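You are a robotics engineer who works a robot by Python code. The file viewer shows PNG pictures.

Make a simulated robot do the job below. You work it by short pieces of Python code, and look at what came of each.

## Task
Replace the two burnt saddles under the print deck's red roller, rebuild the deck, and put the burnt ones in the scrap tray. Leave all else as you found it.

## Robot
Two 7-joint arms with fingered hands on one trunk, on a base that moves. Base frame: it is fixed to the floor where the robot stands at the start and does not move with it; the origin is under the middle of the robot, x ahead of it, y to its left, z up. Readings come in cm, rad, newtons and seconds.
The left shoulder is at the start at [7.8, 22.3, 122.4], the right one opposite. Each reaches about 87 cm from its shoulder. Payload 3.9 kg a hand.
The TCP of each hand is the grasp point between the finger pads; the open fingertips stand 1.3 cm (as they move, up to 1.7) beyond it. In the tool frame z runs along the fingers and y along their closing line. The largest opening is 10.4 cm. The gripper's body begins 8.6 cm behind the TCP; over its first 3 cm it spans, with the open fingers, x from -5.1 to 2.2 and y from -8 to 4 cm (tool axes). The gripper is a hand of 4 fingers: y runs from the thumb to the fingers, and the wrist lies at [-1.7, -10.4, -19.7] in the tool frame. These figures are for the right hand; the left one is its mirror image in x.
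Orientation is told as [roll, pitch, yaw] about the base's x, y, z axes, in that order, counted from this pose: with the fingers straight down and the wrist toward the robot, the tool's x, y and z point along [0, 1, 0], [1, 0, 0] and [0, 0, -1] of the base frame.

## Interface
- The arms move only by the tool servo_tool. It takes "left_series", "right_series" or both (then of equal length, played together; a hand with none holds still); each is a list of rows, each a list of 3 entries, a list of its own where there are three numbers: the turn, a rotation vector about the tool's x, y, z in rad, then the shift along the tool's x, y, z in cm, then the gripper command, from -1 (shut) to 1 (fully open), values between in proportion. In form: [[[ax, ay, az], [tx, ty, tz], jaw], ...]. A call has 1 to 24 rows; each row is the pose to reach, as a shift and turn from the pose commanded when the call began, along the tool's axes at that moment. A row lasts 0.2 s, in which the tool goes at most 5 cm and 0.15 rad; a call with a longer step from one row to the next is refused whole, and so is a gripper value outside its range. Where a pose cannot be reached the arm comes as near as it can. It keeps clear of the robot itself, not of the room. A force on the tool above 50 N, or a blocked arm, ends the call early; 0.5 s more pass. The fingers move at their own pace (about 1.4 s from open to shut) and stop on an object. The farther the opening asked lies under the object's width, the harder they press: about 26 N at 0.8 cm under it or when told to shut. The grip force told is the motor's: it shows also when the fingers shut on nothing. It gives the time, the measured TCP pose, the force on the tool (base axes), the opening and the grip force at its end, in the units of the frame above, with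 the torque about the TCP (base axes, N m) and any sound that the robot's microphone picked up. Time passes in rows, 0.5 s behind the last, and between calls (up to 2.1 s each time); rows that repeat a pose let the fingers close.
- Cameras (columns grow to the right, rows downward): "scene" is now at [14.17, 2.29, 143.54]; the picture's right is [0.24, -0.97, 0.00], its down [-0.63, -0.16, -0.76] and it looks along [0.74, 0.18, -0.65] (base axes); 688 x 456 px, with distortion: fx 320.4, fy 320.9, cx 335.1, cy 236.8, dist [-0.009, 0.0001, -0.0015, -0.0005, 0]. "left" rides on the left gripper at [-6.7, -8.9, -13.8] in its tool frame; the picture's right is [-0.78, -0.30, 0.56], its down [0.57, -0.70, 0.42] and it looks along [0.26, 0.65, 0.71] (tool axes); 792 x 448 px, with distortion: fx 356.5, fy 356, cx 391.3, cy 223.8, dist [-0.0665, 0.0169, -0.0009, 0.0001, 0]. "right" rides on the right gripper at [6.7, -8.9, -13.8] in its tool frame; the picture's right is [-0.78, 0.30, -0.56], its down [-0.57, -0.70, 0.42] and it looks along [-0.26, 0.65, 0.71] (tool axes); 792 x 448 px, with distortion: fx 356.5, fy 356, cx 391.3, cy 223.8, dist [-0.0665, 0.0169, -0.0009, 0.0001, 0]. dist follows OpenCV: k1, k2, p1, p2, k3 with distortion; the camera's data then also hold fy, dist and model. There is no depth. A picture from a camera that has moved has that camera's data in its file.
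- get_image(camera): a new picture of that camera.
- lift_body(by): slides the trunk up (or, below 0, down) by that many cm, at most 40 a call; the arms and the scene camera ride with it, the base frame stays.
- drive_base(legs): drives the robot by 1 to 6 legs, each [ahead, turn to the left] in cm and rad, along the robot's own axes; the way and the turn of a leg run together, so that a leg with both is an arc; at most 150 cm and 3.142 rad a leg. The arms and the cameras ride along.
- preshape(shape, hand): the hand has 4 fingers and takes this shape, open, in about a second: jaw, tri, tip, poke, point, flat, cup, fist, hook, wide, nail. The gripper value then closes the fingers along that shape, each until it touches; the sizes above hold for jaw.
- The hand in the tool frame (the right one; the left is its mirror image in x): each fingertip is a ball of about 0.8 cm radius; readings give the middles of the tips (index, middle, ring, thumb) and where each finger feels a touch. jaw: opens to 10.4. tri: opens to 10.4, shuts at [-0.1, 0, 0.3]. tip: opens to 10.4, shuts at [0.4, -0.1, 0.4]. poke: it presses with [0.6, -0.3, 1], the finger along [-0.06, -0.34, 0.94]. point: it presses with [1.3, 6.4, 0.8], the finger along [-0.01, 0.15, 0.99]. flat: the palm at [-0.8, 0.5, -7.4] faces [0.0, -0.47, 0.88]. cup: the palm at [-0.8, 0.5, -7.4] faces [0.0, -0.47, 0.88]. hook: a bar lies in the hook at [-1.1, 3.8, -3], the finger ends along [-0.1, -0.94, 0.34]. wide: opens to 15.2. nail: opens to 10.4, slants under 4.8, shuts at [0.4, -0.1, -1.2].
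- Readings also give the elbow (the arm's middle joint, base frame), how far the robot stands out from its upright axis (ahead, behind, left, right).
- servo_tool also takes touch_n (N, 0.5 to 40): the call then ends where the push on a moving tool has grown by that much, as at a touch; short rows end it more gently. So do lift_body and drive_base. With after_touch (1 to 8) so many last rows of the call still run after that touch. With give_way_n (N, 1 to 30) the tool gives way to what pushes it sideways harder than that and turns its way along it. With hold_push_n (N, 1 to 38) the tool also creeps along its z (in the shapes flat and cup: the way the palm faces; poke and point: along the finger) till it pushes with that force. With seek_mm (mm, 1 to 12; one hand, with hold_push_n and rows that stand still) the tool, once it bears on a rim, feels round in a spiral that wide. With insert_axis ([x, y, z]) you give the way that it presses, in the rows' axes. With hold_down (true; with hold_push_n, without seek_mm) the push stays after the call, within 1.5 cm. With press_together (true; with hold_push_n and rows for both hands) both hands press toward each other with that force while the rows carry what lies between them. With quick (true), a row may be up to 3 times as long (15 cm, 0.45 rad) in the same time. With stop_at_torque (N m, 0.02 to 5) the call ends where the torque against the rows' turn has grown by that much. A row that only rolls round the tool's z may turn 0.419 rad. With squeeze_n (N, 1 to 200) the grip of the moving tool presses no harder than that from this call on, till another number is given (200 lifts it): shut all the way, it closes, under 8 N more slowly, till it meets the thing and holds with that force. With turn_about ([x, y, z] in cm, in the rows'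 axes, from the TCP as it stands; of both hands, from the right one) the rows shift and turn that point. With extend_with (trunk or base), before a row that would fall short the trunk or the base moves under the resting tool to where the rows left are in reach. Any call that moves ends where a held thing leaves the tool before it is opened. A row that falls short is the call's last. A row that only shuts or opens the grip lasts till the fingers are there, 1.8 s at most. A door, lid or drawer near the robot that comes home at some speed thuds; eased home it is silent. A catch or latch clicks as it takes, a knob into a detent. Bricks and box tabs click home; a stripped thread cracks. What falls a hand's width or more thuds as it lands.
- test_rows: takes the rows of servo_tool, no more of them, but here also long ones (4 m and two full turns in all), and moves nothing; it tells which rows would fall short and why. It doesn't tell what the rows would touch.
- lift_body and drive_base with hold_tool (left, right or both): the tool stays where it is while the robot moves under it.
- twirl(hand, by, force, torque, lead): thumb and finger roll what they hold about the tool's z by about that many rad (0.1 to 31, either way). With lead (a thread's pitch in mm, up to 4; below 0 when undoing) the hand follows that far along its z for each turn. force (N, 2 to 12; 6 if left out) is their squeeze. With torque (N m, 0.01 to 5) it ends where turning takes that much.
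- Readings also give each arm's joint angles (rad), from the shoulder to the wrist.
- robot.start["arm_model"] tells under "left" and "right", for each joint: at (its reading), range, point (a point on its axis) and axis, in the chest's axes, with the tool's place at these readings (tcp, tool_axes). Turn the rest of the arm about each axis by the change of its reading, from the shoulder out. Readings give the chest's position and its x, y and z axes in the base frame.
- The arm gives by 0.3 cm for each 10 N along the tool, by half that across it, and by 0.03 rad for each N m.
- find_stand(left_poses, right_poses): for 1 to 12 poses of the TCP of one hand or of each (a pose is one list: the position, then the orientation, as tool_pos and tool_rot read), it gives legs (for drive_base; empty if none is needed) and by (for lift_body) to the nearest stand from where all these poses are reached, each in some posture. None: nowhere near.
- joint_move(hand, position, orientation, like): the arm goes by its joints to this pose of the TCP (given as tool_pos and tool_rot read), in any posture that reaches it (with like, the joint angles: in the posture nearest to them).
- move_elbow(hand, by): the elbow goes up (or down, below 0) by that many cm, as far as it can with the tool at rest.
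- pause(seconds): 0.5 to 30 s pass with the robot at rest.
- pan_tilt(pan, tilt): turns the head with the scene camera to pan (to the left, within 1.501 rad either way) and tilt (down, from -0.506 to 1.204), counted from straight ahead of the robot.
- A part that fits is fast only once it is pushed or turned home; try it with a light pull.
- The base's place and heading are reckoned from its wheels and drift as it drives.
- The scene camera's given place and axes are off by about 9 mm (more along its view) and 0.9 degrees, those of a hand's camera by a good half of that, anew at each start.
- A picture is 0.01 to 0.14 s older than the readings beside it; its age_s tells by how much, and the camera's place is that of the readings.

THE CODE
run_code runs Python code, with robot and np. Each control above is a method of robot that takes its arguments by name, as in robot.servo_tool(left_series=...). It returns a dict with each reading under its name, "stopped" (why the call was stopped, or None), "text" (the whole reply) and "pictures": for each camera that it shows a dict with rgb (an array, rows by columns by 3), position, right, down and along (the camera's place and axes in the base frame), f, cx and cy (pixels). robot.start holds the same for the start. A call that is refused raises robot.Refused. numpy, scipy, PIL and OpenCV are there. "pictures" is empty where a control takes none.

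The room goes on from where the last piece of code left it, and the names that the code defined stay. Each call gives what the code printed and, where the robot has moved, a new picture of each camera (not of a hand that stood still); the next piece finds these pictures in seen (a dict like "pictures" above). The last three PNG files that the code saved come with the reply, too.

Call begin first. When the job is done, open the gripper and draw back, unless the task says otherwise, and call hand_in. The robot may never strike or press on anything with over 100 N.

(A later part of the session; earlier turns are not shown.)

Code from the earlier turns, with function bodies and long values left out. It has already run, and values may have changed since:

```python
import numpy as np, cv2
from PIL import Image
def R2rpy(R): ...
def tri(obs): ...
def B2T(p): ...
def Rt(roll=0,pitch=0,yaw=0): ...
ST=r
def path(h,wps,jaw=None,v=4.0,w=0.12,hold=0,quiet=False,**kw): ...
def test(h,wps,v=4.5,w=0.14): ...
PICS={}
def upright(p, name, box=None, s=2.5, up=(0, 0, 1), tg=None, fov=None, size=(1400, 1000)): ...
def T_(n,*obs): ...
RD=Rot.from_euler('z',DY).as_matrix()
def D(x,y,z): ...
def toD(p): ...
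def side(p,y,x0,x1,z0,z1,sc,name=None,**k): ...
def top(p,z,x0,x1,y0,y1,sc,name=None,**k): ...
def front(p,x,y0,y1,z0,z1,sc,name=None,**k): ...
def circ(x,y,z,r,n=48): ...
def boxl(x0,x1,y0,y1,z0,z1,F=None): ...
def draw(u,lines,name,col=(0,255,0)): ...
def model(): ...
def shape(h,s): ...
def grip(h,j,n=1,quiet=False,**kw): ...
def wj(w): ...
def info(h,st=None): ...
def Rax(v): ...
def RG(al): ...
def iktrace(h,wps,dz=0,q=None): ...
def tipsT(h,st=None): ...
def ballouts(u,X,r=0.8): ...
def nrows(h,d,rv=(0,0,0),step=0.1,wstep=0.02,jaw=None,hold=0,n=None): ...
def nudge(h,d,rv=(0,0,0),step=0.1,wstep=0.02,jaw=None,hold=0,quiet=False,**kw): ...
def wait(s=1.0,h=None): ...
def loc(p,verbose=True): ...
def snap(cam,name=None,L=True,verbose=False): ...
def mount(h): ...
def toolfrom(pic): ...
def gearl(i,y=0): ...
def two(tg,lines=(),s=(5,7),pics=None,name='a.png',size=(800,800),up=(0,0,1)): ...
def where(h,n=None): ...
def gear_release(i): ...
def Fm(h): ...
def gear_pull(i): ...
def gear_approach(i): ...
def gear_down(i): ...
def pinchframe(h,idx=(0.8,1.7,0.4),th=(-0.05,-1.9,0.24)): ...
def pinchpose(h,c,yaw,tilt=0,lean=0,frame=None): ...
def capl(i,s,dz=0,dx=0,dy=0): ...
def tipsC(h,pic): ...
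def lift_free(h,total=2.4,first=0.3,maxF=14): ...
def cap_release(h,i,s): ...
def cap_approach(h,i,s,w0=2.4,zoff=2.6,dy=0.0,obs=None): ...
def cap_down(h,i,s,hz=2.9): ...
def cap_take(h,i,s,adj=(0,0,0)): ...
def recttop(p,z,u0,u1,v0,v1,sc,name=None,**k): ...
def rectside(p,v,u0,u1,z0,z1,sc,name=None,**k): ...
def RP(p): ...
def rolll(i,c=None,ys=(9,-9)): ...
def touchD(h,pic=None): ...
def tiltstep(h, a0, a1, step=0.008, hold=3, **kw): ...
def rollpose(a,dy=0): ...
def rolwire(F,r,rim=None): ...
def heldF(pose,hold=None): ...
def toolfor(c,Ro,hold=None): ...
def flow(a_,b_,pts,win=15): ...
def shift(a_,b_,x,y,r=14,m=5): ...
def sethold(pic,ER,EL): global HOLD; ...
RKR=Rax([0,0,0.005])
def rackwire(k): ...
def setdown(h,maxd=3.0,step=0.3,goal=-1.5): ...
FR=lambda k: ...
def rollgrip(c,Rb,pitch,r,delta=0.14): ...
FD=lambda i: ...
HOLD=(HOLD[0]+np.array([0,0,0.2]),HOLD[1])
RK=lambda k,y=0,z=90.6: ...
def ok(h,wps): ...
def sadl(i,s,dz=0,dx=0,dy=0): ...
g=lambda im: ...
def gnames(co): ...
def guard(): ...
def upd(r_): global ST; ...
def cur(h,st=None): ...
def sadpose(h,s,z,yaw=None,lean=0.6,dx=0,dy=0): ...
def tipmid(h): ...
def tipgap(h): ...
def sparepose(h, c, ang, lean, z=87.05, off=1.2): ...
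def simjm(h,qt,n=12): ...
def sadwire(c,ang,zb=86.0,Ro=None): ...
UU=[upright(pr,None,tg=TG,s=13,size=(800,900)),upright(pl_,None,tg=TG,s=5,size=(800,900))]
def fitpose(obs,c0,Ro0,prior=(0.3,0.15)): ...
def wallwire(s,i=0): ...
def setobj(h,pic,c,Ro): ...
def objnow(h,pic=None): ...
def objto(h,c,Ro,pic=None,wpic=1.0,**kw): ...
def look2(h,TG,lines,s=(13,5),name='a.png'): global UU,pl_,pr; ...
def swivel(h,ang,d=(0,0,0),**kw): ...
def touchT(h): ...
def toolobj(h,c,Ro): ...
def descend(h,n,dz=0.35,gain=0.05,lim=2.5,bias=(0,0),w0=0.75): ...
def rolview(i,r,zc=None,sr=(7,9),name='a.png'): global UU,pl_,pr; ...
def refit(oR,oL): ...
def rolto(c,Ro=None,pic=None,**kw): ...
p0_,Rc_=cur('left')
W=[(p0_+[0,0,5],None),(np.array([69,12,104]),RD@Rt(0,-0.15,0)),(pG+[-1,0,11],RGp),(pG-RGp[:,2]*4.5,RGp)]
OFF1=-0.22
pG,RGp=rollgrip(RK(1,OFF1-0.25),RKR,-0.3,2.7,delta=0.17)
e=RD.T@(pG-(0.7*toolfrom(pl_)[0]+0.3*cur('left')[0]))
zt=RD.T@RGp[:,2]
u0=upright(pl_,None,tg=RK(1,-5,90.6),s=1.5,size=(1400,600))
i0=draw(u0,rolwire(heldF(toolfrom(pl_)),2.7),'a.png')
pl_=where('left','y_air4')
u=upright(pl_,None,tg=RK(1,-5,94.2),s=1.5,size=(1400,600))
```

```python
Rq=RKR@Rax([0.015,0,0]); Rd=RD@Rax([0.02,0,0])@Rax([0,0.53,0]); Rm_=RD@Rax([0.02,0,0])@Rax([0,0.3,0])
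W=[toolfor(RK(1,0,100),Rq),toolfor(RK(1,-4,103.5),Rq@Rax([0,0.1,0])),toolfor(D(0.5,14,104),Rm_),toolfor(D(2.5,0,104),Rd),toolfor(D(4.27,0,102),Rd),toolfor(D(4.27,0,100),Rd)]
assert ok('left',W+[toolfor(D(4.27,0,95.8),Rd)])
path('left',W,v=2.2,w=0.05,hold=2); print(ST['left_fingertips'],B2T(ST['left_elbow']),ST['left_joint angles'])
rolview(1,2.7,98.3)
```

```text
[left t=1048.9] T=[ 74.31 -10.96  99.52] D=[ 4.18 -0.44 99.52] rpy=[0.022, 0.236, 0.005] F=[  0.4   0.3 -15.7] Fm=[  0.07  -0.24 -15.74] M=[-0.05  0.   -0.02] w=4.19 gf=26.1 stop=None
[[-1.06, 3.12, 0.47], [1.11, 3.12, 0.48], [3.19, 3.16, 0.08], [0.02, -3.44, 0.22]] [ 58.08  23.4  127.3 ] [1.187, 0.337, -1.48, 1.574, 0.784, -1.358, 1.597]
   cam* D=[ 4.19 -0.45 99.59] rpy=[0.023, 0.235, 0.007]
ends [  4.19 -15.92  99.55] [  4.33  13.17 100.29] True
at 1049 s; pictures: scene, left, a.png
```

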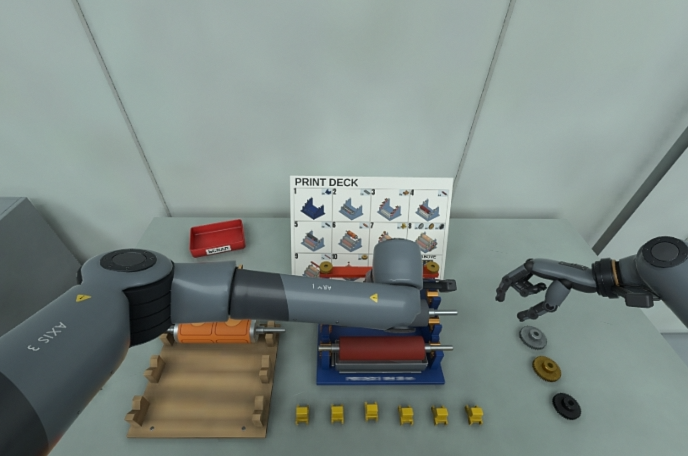

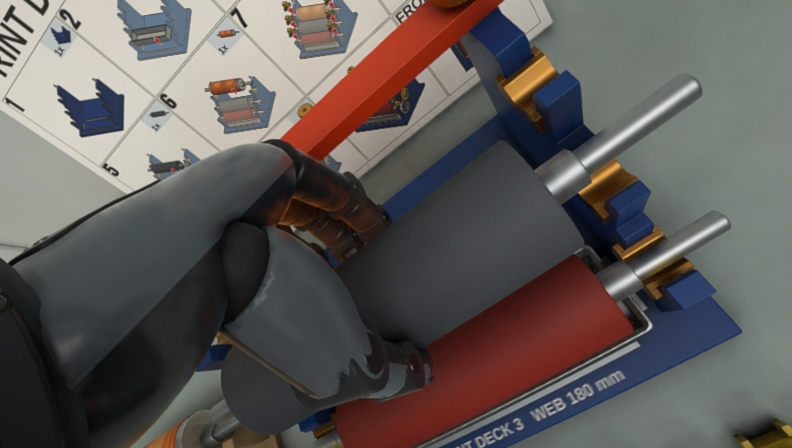

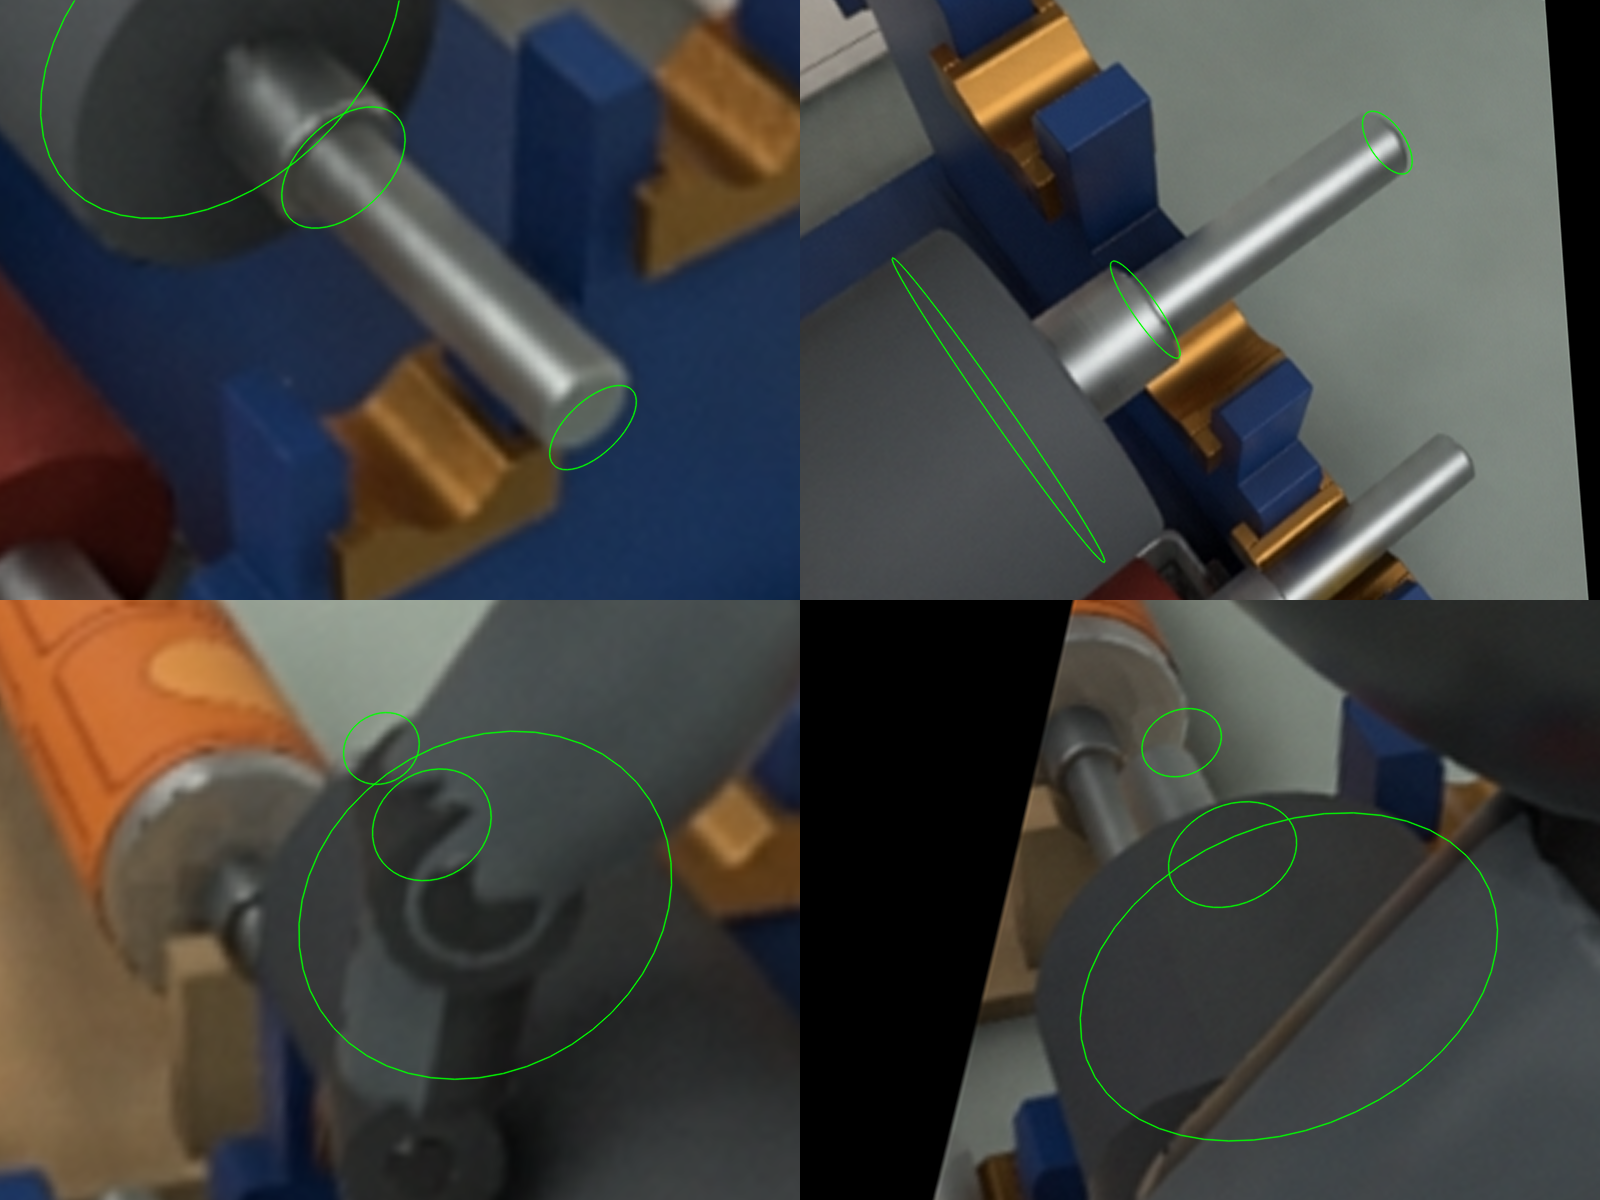

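```python
E1,E2=refit([(UU[0],(585,405)),(UU[1],(587,143))],(UU[3],(361,178)))
print(toD(tri([(UU[0],(335,152)),(UU[1],(347,308))])[0]))
sethold(pl_,E1,E2); print(HOLD[0])
rolto(D(4.3,0.02,98.2),RD@Rax([0.006,0,0]),pl_,step=0.25,wstep=0.006,hold=1,touch_n=5)
assert not ST['stopped']
nudge('left',(0,0,-1.5),step=0.2,hold=3,touch_n=4)
rolview(1,2.7,96.8)
```

```text
[  4.12 -15.74  99.82] [3.4, 2.3] [ 4.05 13.36 99.62]
[  4.1  -10.85  99.98]
[ 0.41 -0.13 -0.09]
[left t=1050.7] T=[ 74.6  -10.84  98.11] D=[ 4.47 -0.32 98.11] rpy=[0.032, 0.236, 0.007] F=[  0.5   0.3 -15.8] M=[-0.02  0.02  0.01] w=4.19 gf=25.9 stop=None
[left t=1053.1] T=[ 74.7  -10.96  96.63] D=[ 4.57 -0.44 96.63] rpy=[0.033, 0.232, 0.01] F=[  0.1  -0.3 -14.8] Fm=[ -0.05  -0.44 -15.81] M=[-0.04 -0.01  0.01] w=4.19 gf=25.8 stop=None
   cam* D=[ 4.56 -0.39 96.67] rpy=[0.032, 0.232, 0.009]
ends [  4.51 -15.72  96.77] [ 4.42 13.38 96.83] True
at 1053 s; pictures: scene, left, a.png
```

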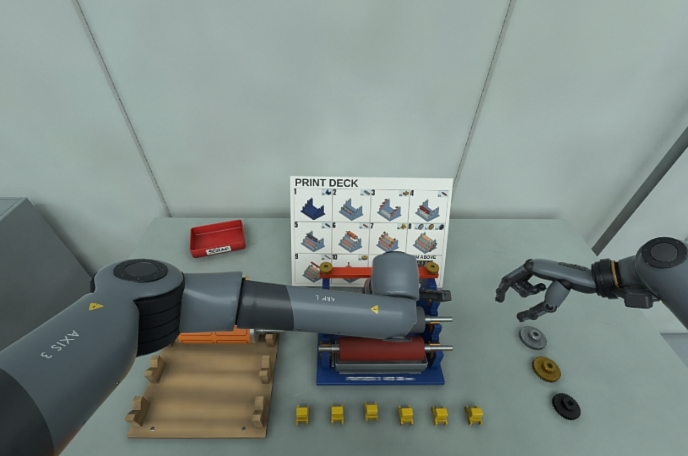

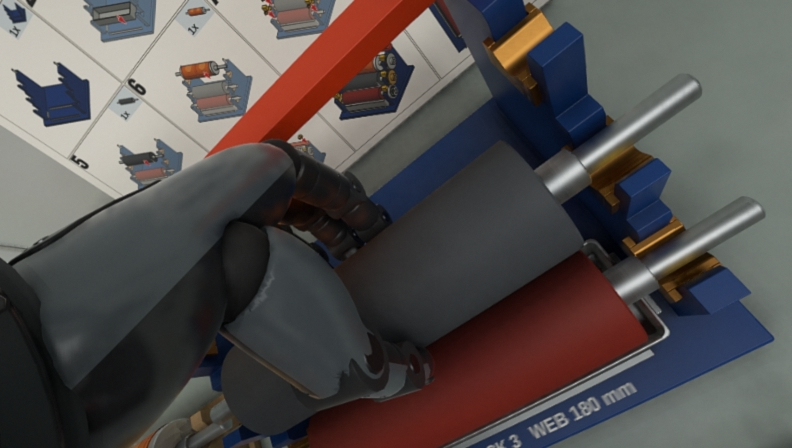

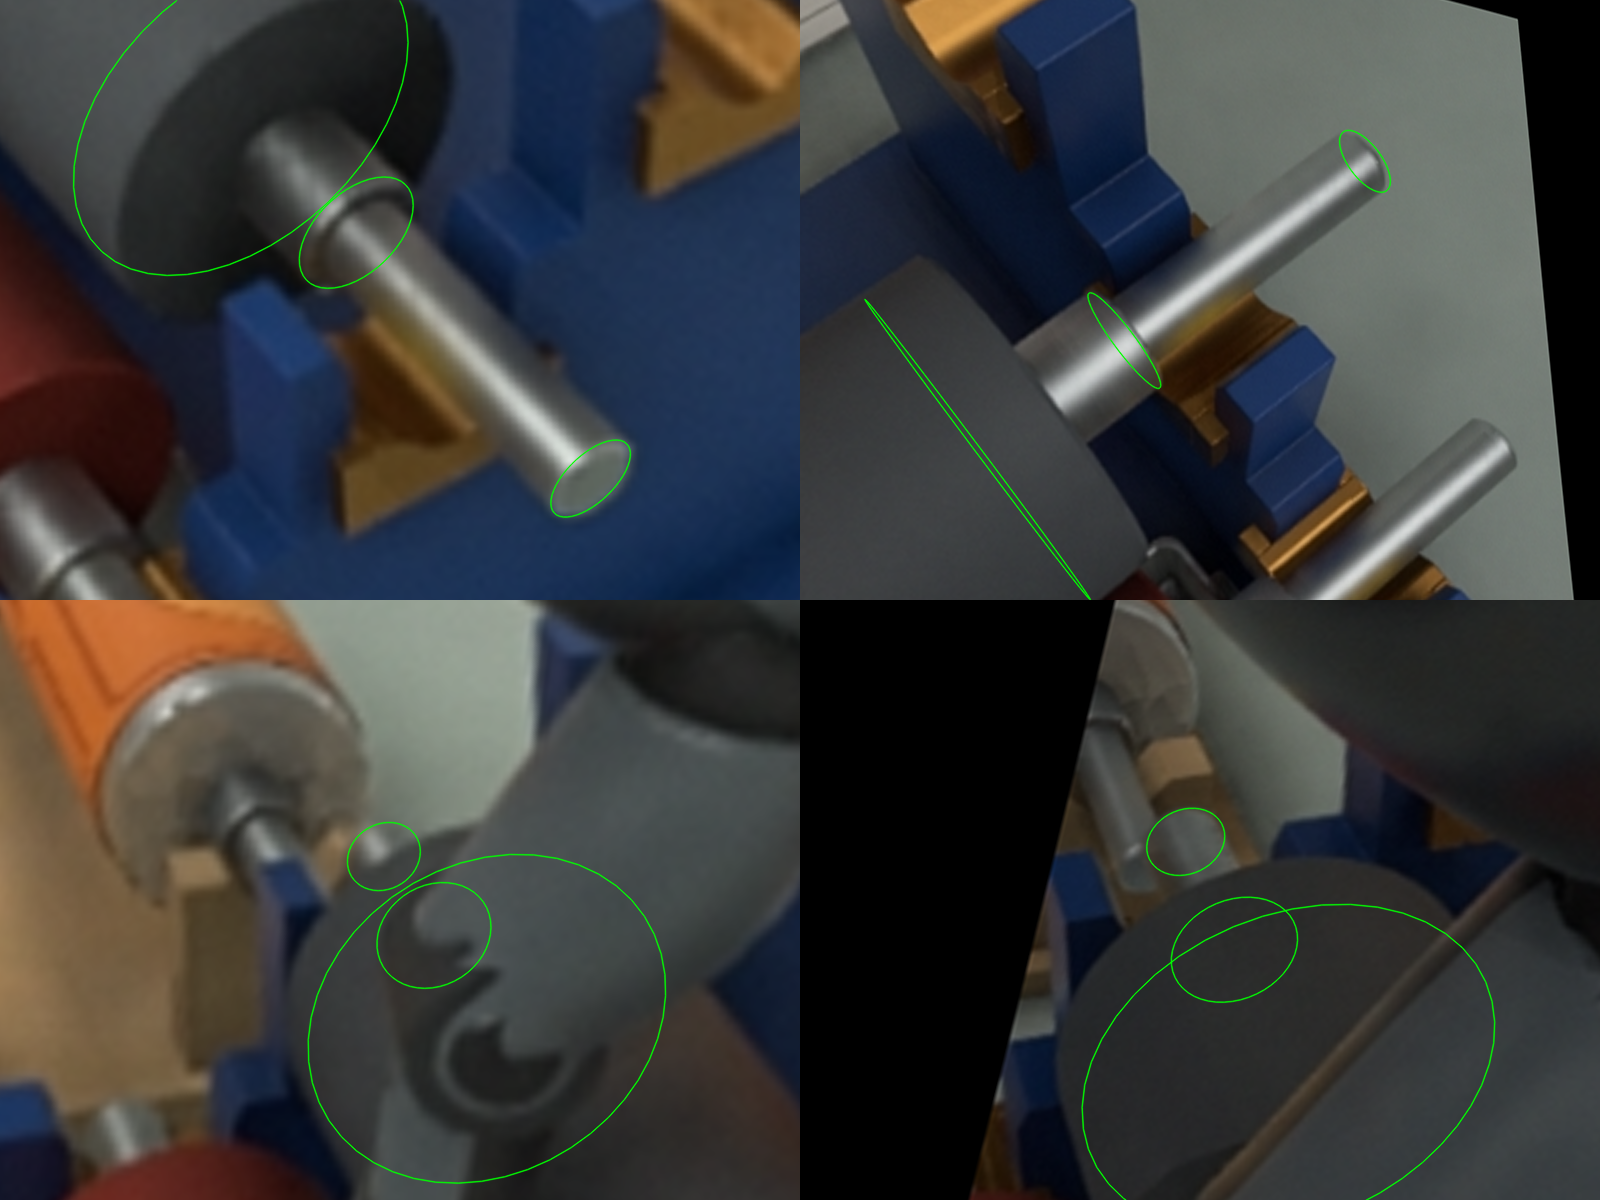

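```python
nudge('left',(-0.15,0.04,-0.4),step=0.1,hold=2)
for k in range(9):
    f_=RD.T@Fm('left'); d_=np.clip(np.where(np.abs(f_[:2])>1.2,f_[:2]*0.03,0),-.08,.08)
    nudge('left',(d_[0],d_[1],-0.2),step=0.07,hold=3); f_=Fm('left')
    if f_[2]>-3: break
touchD('left')
rolview(1,2.7,96.3)
pa_=PICS['y_grip']
ims=[upright(pc,None,tg=D(4.27,-12,96),s=3.5,size=(800,700))['rgb'] for pc in (pl_,pa_)]; Image.fromarray(np.hstack(ims)).save('b.png')
```

```text
[left t=1054.6] T=[ 74.47 -10.84  96.24] D=[ 4.34 -0.32 96.24] rpy=[0.033, 0.232, 0.01] F=[ -0.2  -0.  -16. ] Fm=[  0.5   -0.08 -15.49] M=[-0.02  0.02 -0.01] w=4.19 gf=25.9 stop=None
[left t=1055.9] T=[ 74.41 -10.85  96.02] D=[ 4.28 -0.32 96.02] rpy=[0.033, 0.232, 0.01] F=[ -0.6  -0.  -16.3] Fm=[  0.09   0.15 -15.86] M=[-0.07  0.    0.01] w=4.19 gf=25.1 stop=None
[left t=1057.2] T=[ 74.52 -10.77  95.8 ] D=[ 4.38 -0.25 95.8 ] rpy=[0.035, 0.232, 0.01] F=[ -0.7  -2.1 -15.8] Fm=[  0.13  -1.58 -15.05] M=[-0.01 -0.05  0.01] w=4.19 gf=25.8 stop=None
[left t=1058.5] T=[ 74.45 -10.85  95.74] D=[ 4.32 -0.32 95.74] rpy=[0.032, 0.231, 0.008] F=[  0.6   0.8 -14. ] Fm=[  0.26   0.23 -14.21] M=[-0.08 -0.04 -0.05] w=4.19 gf=25.8 stop=None
[left t=1059.8] T=[ 74.45 -10.86  95.72] D=[ 4.32 -0.33 95.72] rpy=[0.032, 0.231, 0.008] F=[  0.5   1.  -10.6] Fm=[  0.85   0.33 -10.88] M=[-0.02 -0.03 -0.08] w=4.19 gf=25.8 stop=None
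[left t=1061.1] T=[ 74.44 -10.85  95.69] D=[ 4.31 -0.33 95.69] rpy=[0.032, 0.231, 0.008] F=[ 1.3  0.9 -6.6] Fm=[ 1.06  1.33 -5.91] M=[-0.04 -0.01 -0.06] w=4.19 gf=25.5 stop=None
[left t=1062.4] T=[ 74.41 -10.81  95.56] D=[ 4.28 -0.29 95.56] rpy=[0.032, 0.229, 0.008] F=[ 2.2  0.3 -0.1] Fm=[ 1.54  0.45 -0.35] M=[-0.03 -0.03 -0.1 ] w=4.2 gf=26.2 stop=None
touch [[6.71, -1.26, 94.61], [6.77, 0.75, 94.65], [6.92, 2.92, 95.07], [1.52, -0.31, 96.01]]
   cam* D=[ 4.39 -0.29 95.62] rpy=[0.032, 0.231, 0.006]
ends [  4.28 -15.63  95.72] [ 4.29 13.47 95.78] True
at 1062 s; pictures: scene, left, a.png, b.png
```

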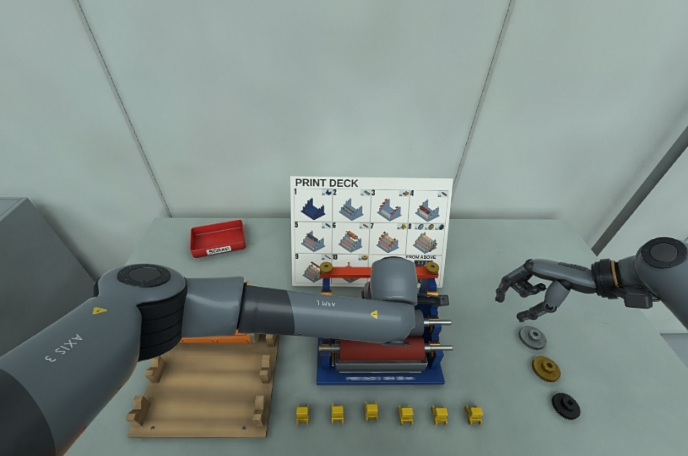

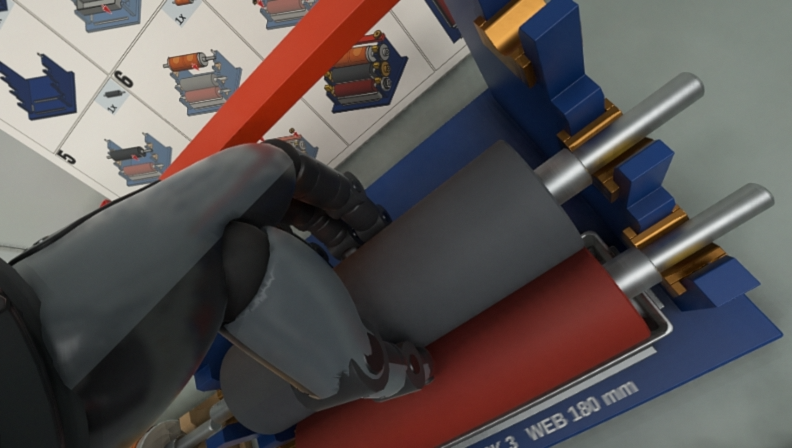

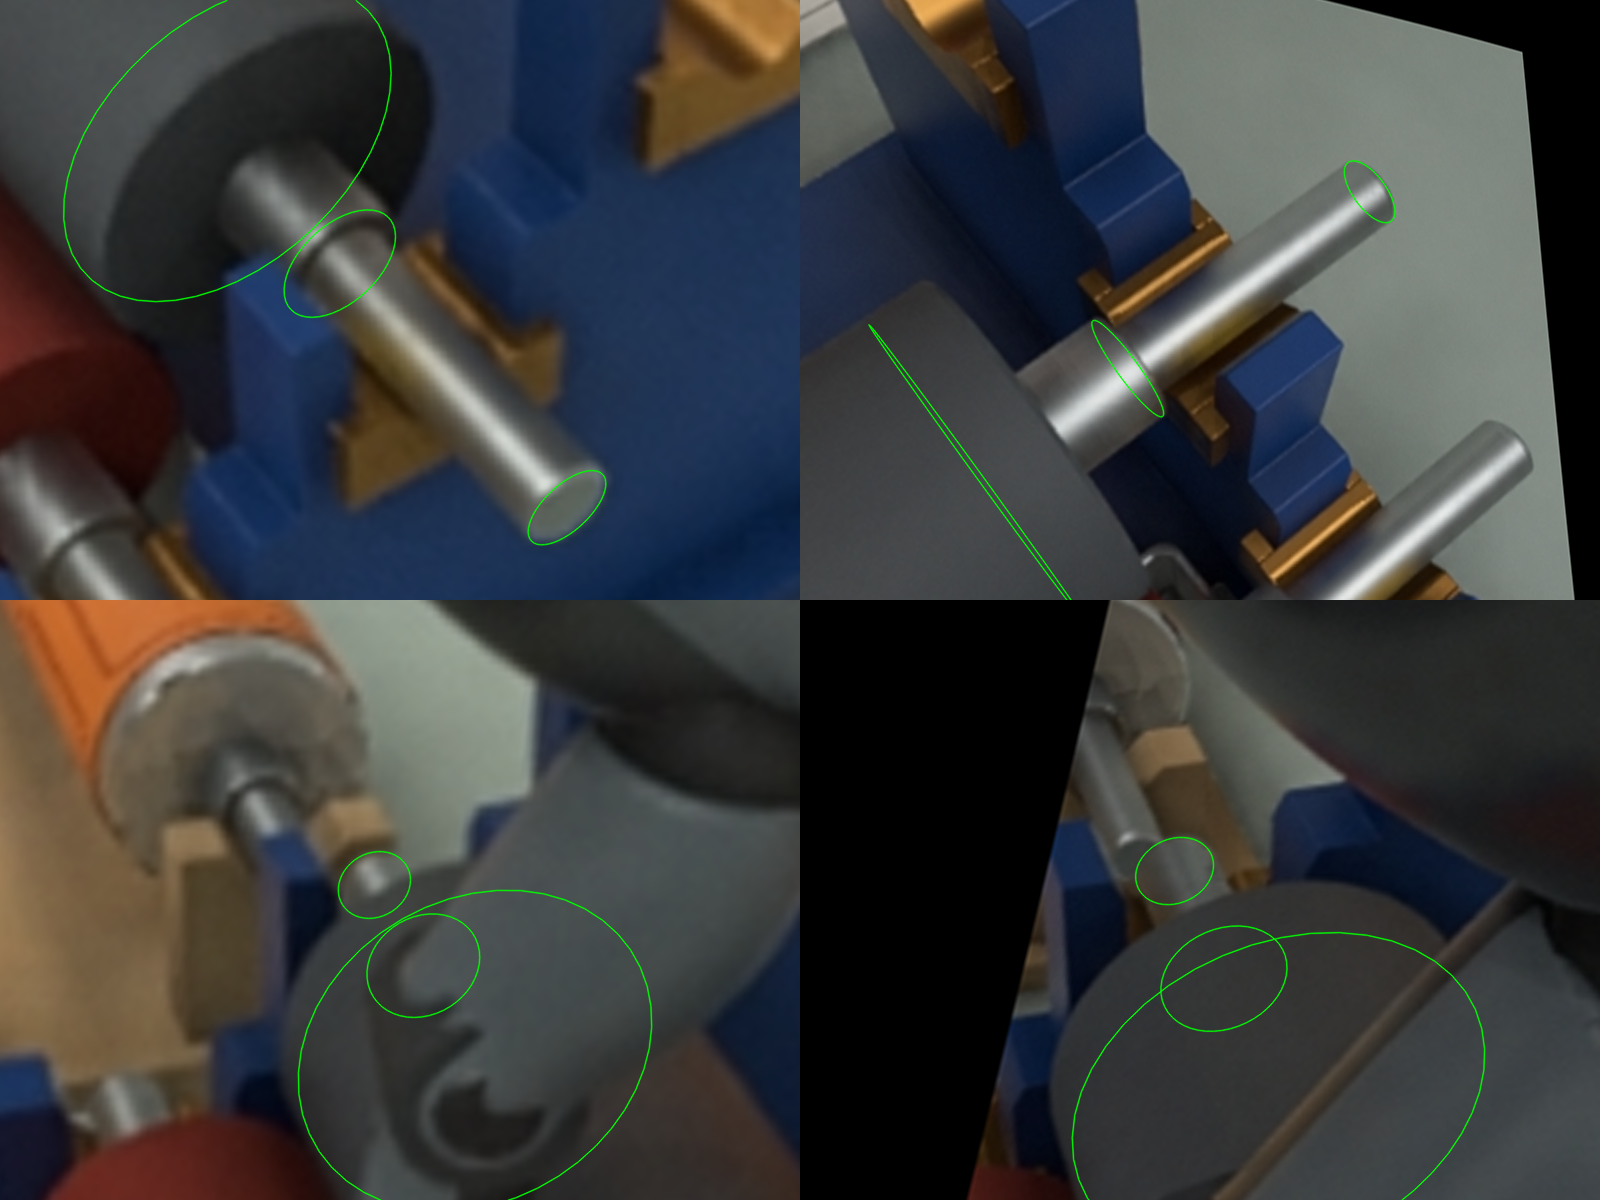

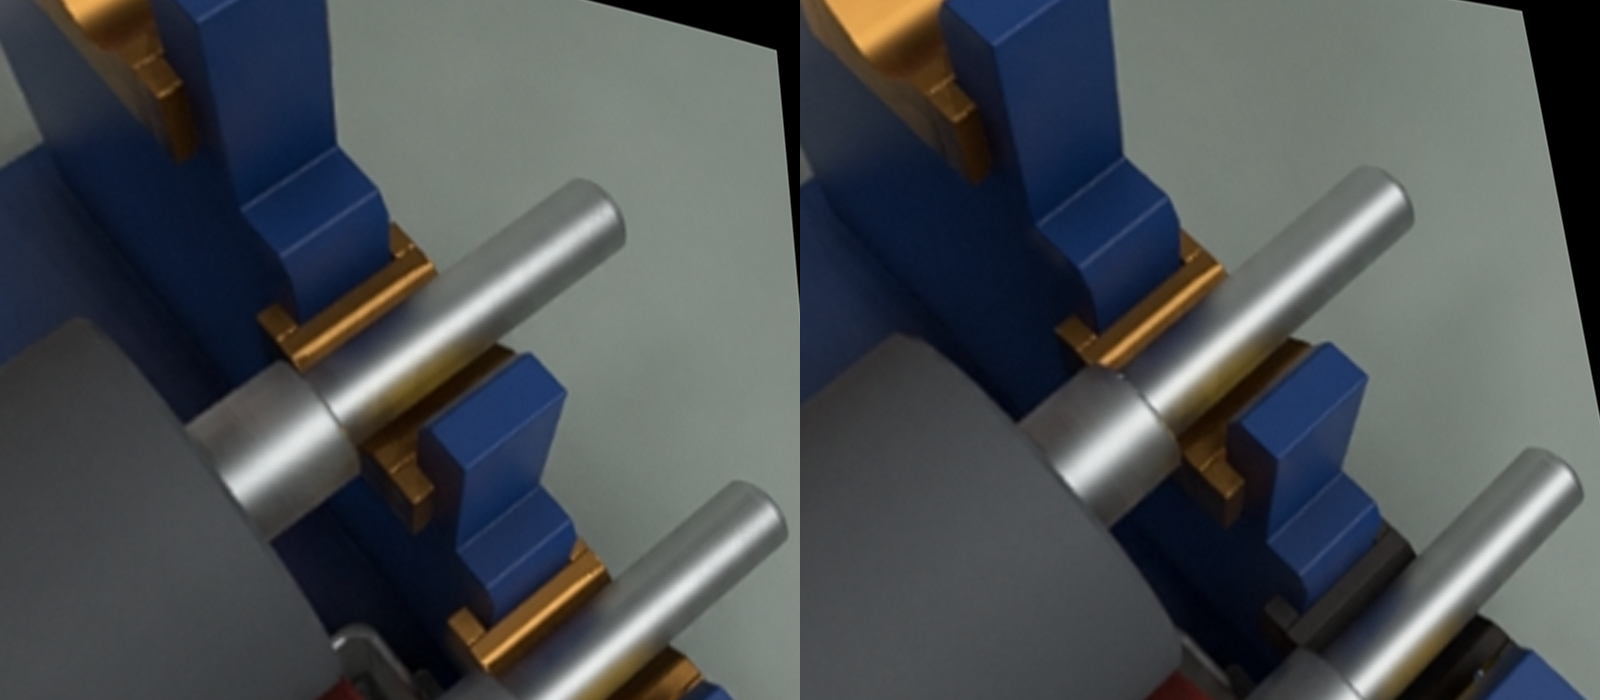

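```python
nudge('left',(0.04,0,0.6),step=0.1,hold=3)
nudge('left',(0,-0.14,0),step=0.07,hold=3)
nudge('left',(0,0,-0.6),step=0.1,hold=3)
pl_=where('left'); F_=heldF(toolfrom(pl_)); print(toD(F_(0,-15.75,0)),toD(F_(0,13.35,0)))
ims=[upright(pc,None,tg=D(4.27,-12,96),s=3.5,size=(800,700))['rgb'] for pc in (pl_,pa_)]; Image.fromarray(np.hstack(ims)).save('b.png')
assert Fm('left')[2]>-4
grip('left',wj(6.2),n=2); touchD('left'); zt=RD.T@cur('left')[1][:,2]
nudge('left',-zt*5,step=0.5,hold=1,touch_n=4)
```

```text
[left t=1064.5] T=[ 74.46 -10.89  95.77] D=[ 4.33 -0.37 95.77] rpy=[0.031, 0.231, 0.005] F=[  0.5   2.  -14.9] Fm=[  1.01   1.39 -13.92] M=[-0.07  0.01 -0.1 ] w=4.21 gf=25.9 stop=None
[left t=1065.6] T=[ 74.46 -10.91  95.78] D=[ 4.33 -0.39 95.78] rpy=[0.031, 0.231, 0.005] F=[  0.2   0.  -15.2] Fm=[ -0.1    0.57 -15.18] M=[-0.06 -0.02 -0.12] w=4.21 gf=25.9 stop=None
[left t=1067.5] T=[ 74.52 -10.87  95.64] D=[ 4.39 -0.34 95.64] rpy=[0.03, 0.227, 0.006] F=[-1.2  1.6 -0.3] Fm=[-2.05  1.93 -1.99] M=[-0.01 -0.02 -0.14] w=4.21 gf=26.1 stop=None
   cam* D=[ 4.39 -0.43 95.63] rpy=[0.031, 0.23, 0.006]
[  4.28 -15.77  95.74] [ 4.29 13.33 95.77]
[left t=1070.6] T=[ 74.53 -10.84  95.65] D=[ 4.39 -0.32 95.65] rpy=[0.03, 0.23, 0.007] F=[-0.5  0.2  0. ] Fm=[ 0.01  0.17 -2.42] M=[0.   0.01 0.02] w=6.26 gf=0.1 stop=None
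   tips [[-1.07, 4.02, 0.32], [1.14, 3.87, 0.4], [3.35, 3.95, 0.09], [-0.02, -4.01, 0.35]]
touch []
   >> stopped in row 11 (left hand): the force on the tool changed by as much as was asked; the commanded pose now lies on the row's line, as far along as the tool got
[left t=1073.7] T=[ 75.37 -11.33  99.86] D=[ 5.24 -0.82 99.86] rpy=[0.03, 0.23, 0.007] F=[-2.2 -0.3 -1.2] M=[-0.03 -0.02  0.05] w=6.24 gf=0.0 stop=stopped in row 11 (left hand): the force on the tool changed by as much as was asked; the commanded pose now lies on the row's line, as far along as the tool got
at 1074 s; pictures: scene, left, b.png
```

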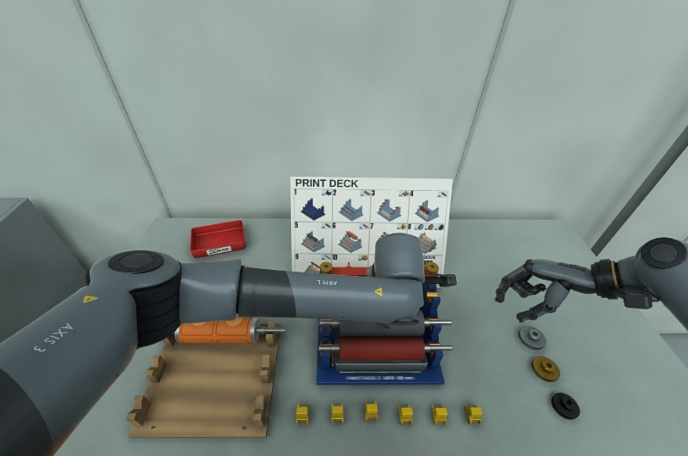

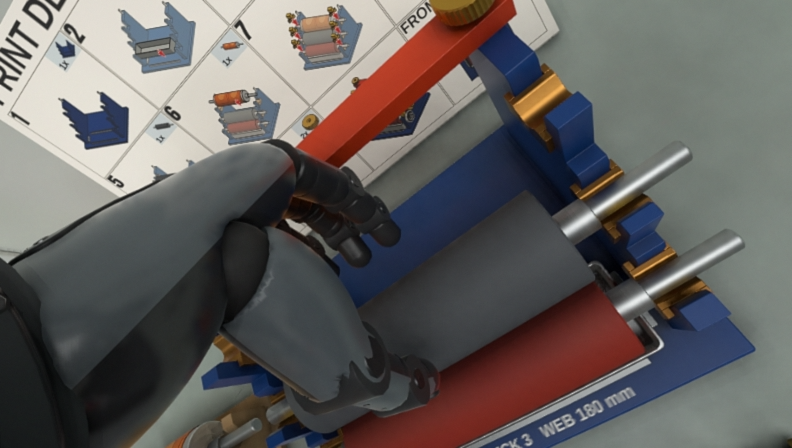

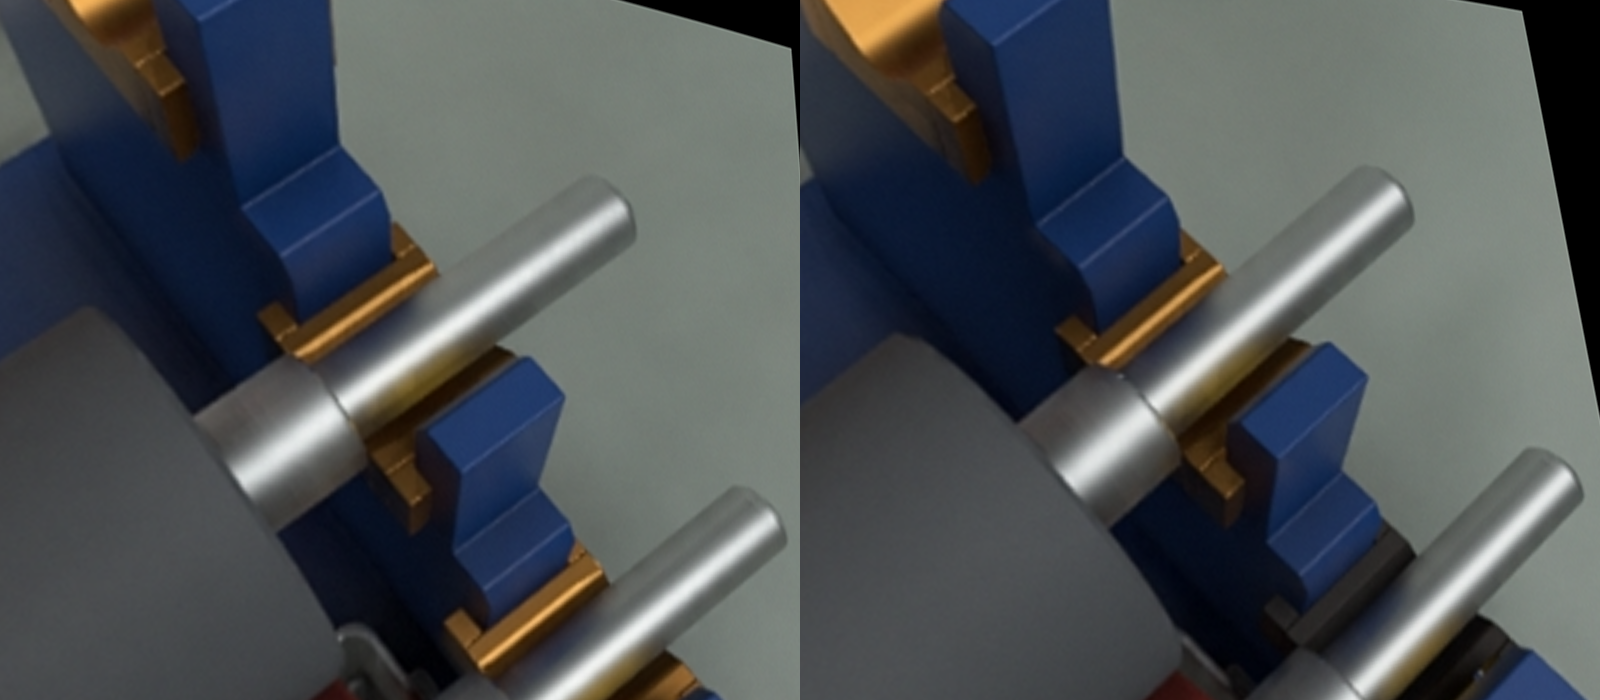

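```python
wait(0.6,'left'); touchD('left')
nudge('left',(-2.5,0,1.0),step=0.3,hold=1,touch_n=5)
nudge('left',(-1.5,0,4),step=0.8,hold=1)
print(ST['left_joint angles'],B2T(ST['left_elbow']))
pl_=where('left'); pr=snap('right')
bar=boxl(12.55,14.9,-13.7,13.7,101,102.05)
two(D(8,-6,99),bar+rolwire(FD(1),2.7)[1:2]+rolwire(FD(1),2.7)[5:],s=(3,1.8),size=(800,700))
```

```text
[left t=1074.3] T=[ 75.37 -11.33  99.86] D=[ 5.24 -0.82 99.86] rpy=[0.03, 0.23, 0.007] F=[-2.9 -0.1 -2.2] Fm=[-3.58  0.13 -0.88] M=[-0.05 -0.04  0.05] w=6.29 gf=0.1 stop=None
touch [None, [12.64, 0.19, 102.25], None, None]
[left t=1076.4] T=[ 73.   -11.18 100.92] D=[  2.87  -0.64 100.92] rpy=[0.03, 0.23, 0.007] F=[-0.7 -0.9  0.3] M=[0.02 0.   0.01] w=6.3 gf=0.2 stop=None
[left t=1078.0] T=[ 71.54 -11.12 104.93] D=[  1.41  -0.58 104.93] rpy=[0.03, 0.23, 0.007] F=[0.6 0.3 0.1] M=[-0.01 -0.02 -0.01] w=6.3 gf=0.0 stop=None
[1.215, 0.379, -1.408, 1.735, 0.815, -1.501, 1.63] [ 58.72  24.07 129.1 ]
   cam* D=[  1.44  -0.64 104.9 ] rpy=[0.032, 0.232, 0.007]
at 1078 s; pictures: scene, left, a.png
```

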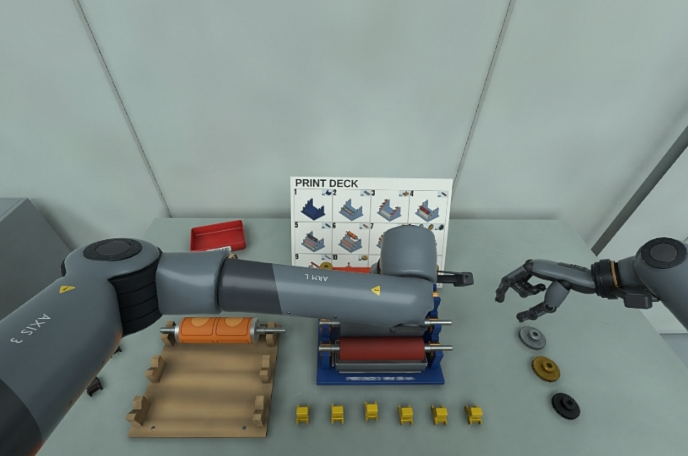

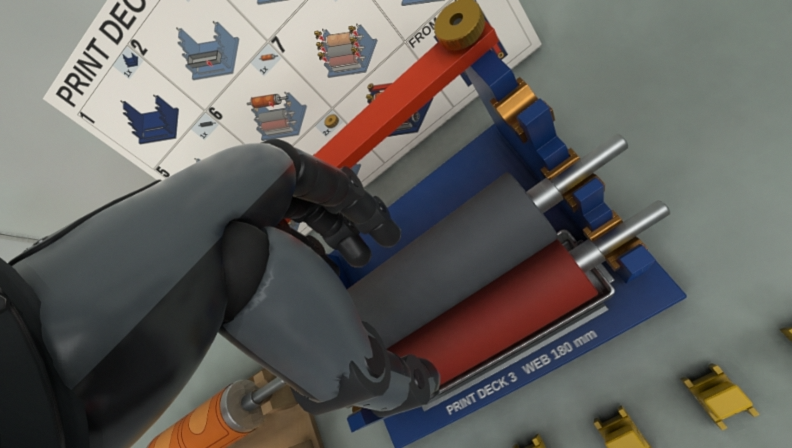

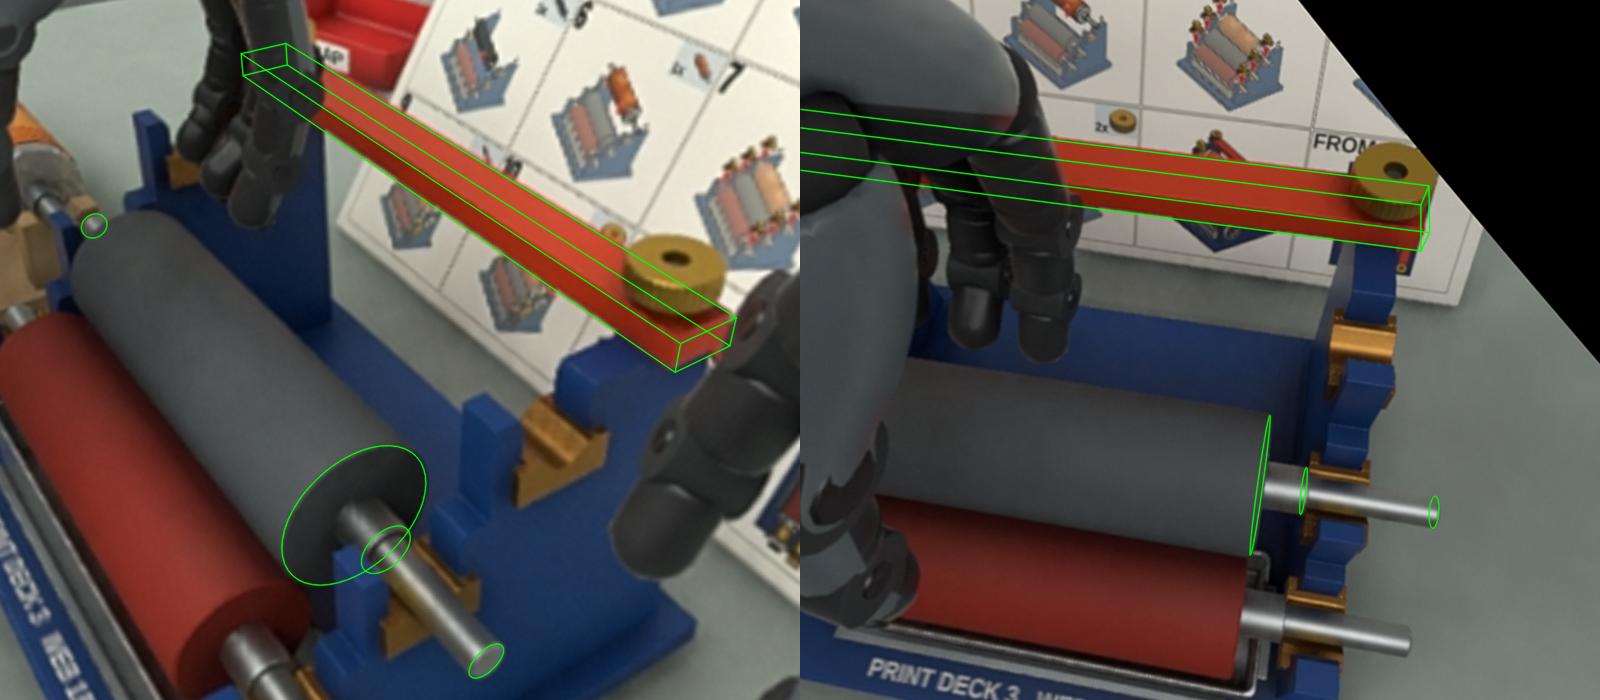

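```python
po,Ro_=cur('left',PICS['o_rack2']['st']); print(po,R2rpy(Ro_),PICS['o_rack2']['st']['left_joint angles'],PICS['o_rack2']['st']['chest position'])
PIT2=float(R2rpy(Ro_)[1])
pG,RGp=rollgrip(RK(2,-0.1),RKR,PIT2,2.95,delta=0.17)
p0_,Rc_=cur('left')
W=[(p0_+[-1,0,2],RD@Rt(0,0.05,0)),(np.array([70,12,106]),RD@Rt(0,-0.15,0)),(pG+[-2,0,12],RGp),(pG-RGp[:,2]*5,RGp)]
assert ok('left',W+[(pG,RGp)])
path('left',W[:2],v=2.5,w=0.06,hold=2); print(ST['left_joint angles'],B2T(ST['left_elbow']))
pl_=where('left','l24'); pr=snap('right','r24')
two(D(4.27,12,96),rolwire(FD(1),2.7),s=(10,5),size=(800,700))
assert ok('left',W[2:]+[(pG,RGp)])
path('left',W[2:],v=2,w=0.06,hold=2,jaw=wj(6.9)); print(ST['left_joint angles'],B2T(ST['left_elbow']))
pl_=where('left','o_above')
u=upright(pl_,None,tg=RK(2,-7,90.6),s=2.4,size=(1400,700)); draw(u,rolwire(FR(2),2.95,2.85),'b.png');
```

```text
[75.68 26.01 90.08] [ 0.13 -0.28 -0.02] [0.021, 0.977, -0.691, 2.012, -0.194, -0.89, 1.171] [21.16, 6.22, 128.96]
[left t=1081.5] T=[ 69.9   11.85 106.16] D=[ -0.04  22.42 106.16] rpy=[-0.001, -0.146, 0.007] F=[0.5 0.4 0.2] Fm=[-0.21 -0.41 -0.24] M=[-0.02  0.02  0.01] w=6.3 gf=0.1 stop=None
[0.984, 1.229, -1.593, 2.386, 0.152, -1.251, 1.789] [ 47.1   45.53 133.72]
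   cam* D=[  0.02  22.45 106.05] rpy=[-0.002, -0.148, 0.007]
[left t=1084.5] T=[74.24 26.37 94.95] D=[ 4.42 36.89 94.95] rpy=[0.001, -0.277, 0.007] F=[ 0.6 -1.2 -1.1] Fm=[ 0.02  0.13 -0.36] M=[-0.03 -0.   -0.01] w=6.83 gf=0.1 stop=None
[0.705, 1.367, -1.613, 1.95, -0.403, -0.75, 2.093] [ 40.81  48.63 132.55]
   cam D=[ 4.42 37.   94.99] rpy=[0.001, -0.276, 0.008]
at 1085 s; pictures: scene, left, a.png, b.png
```

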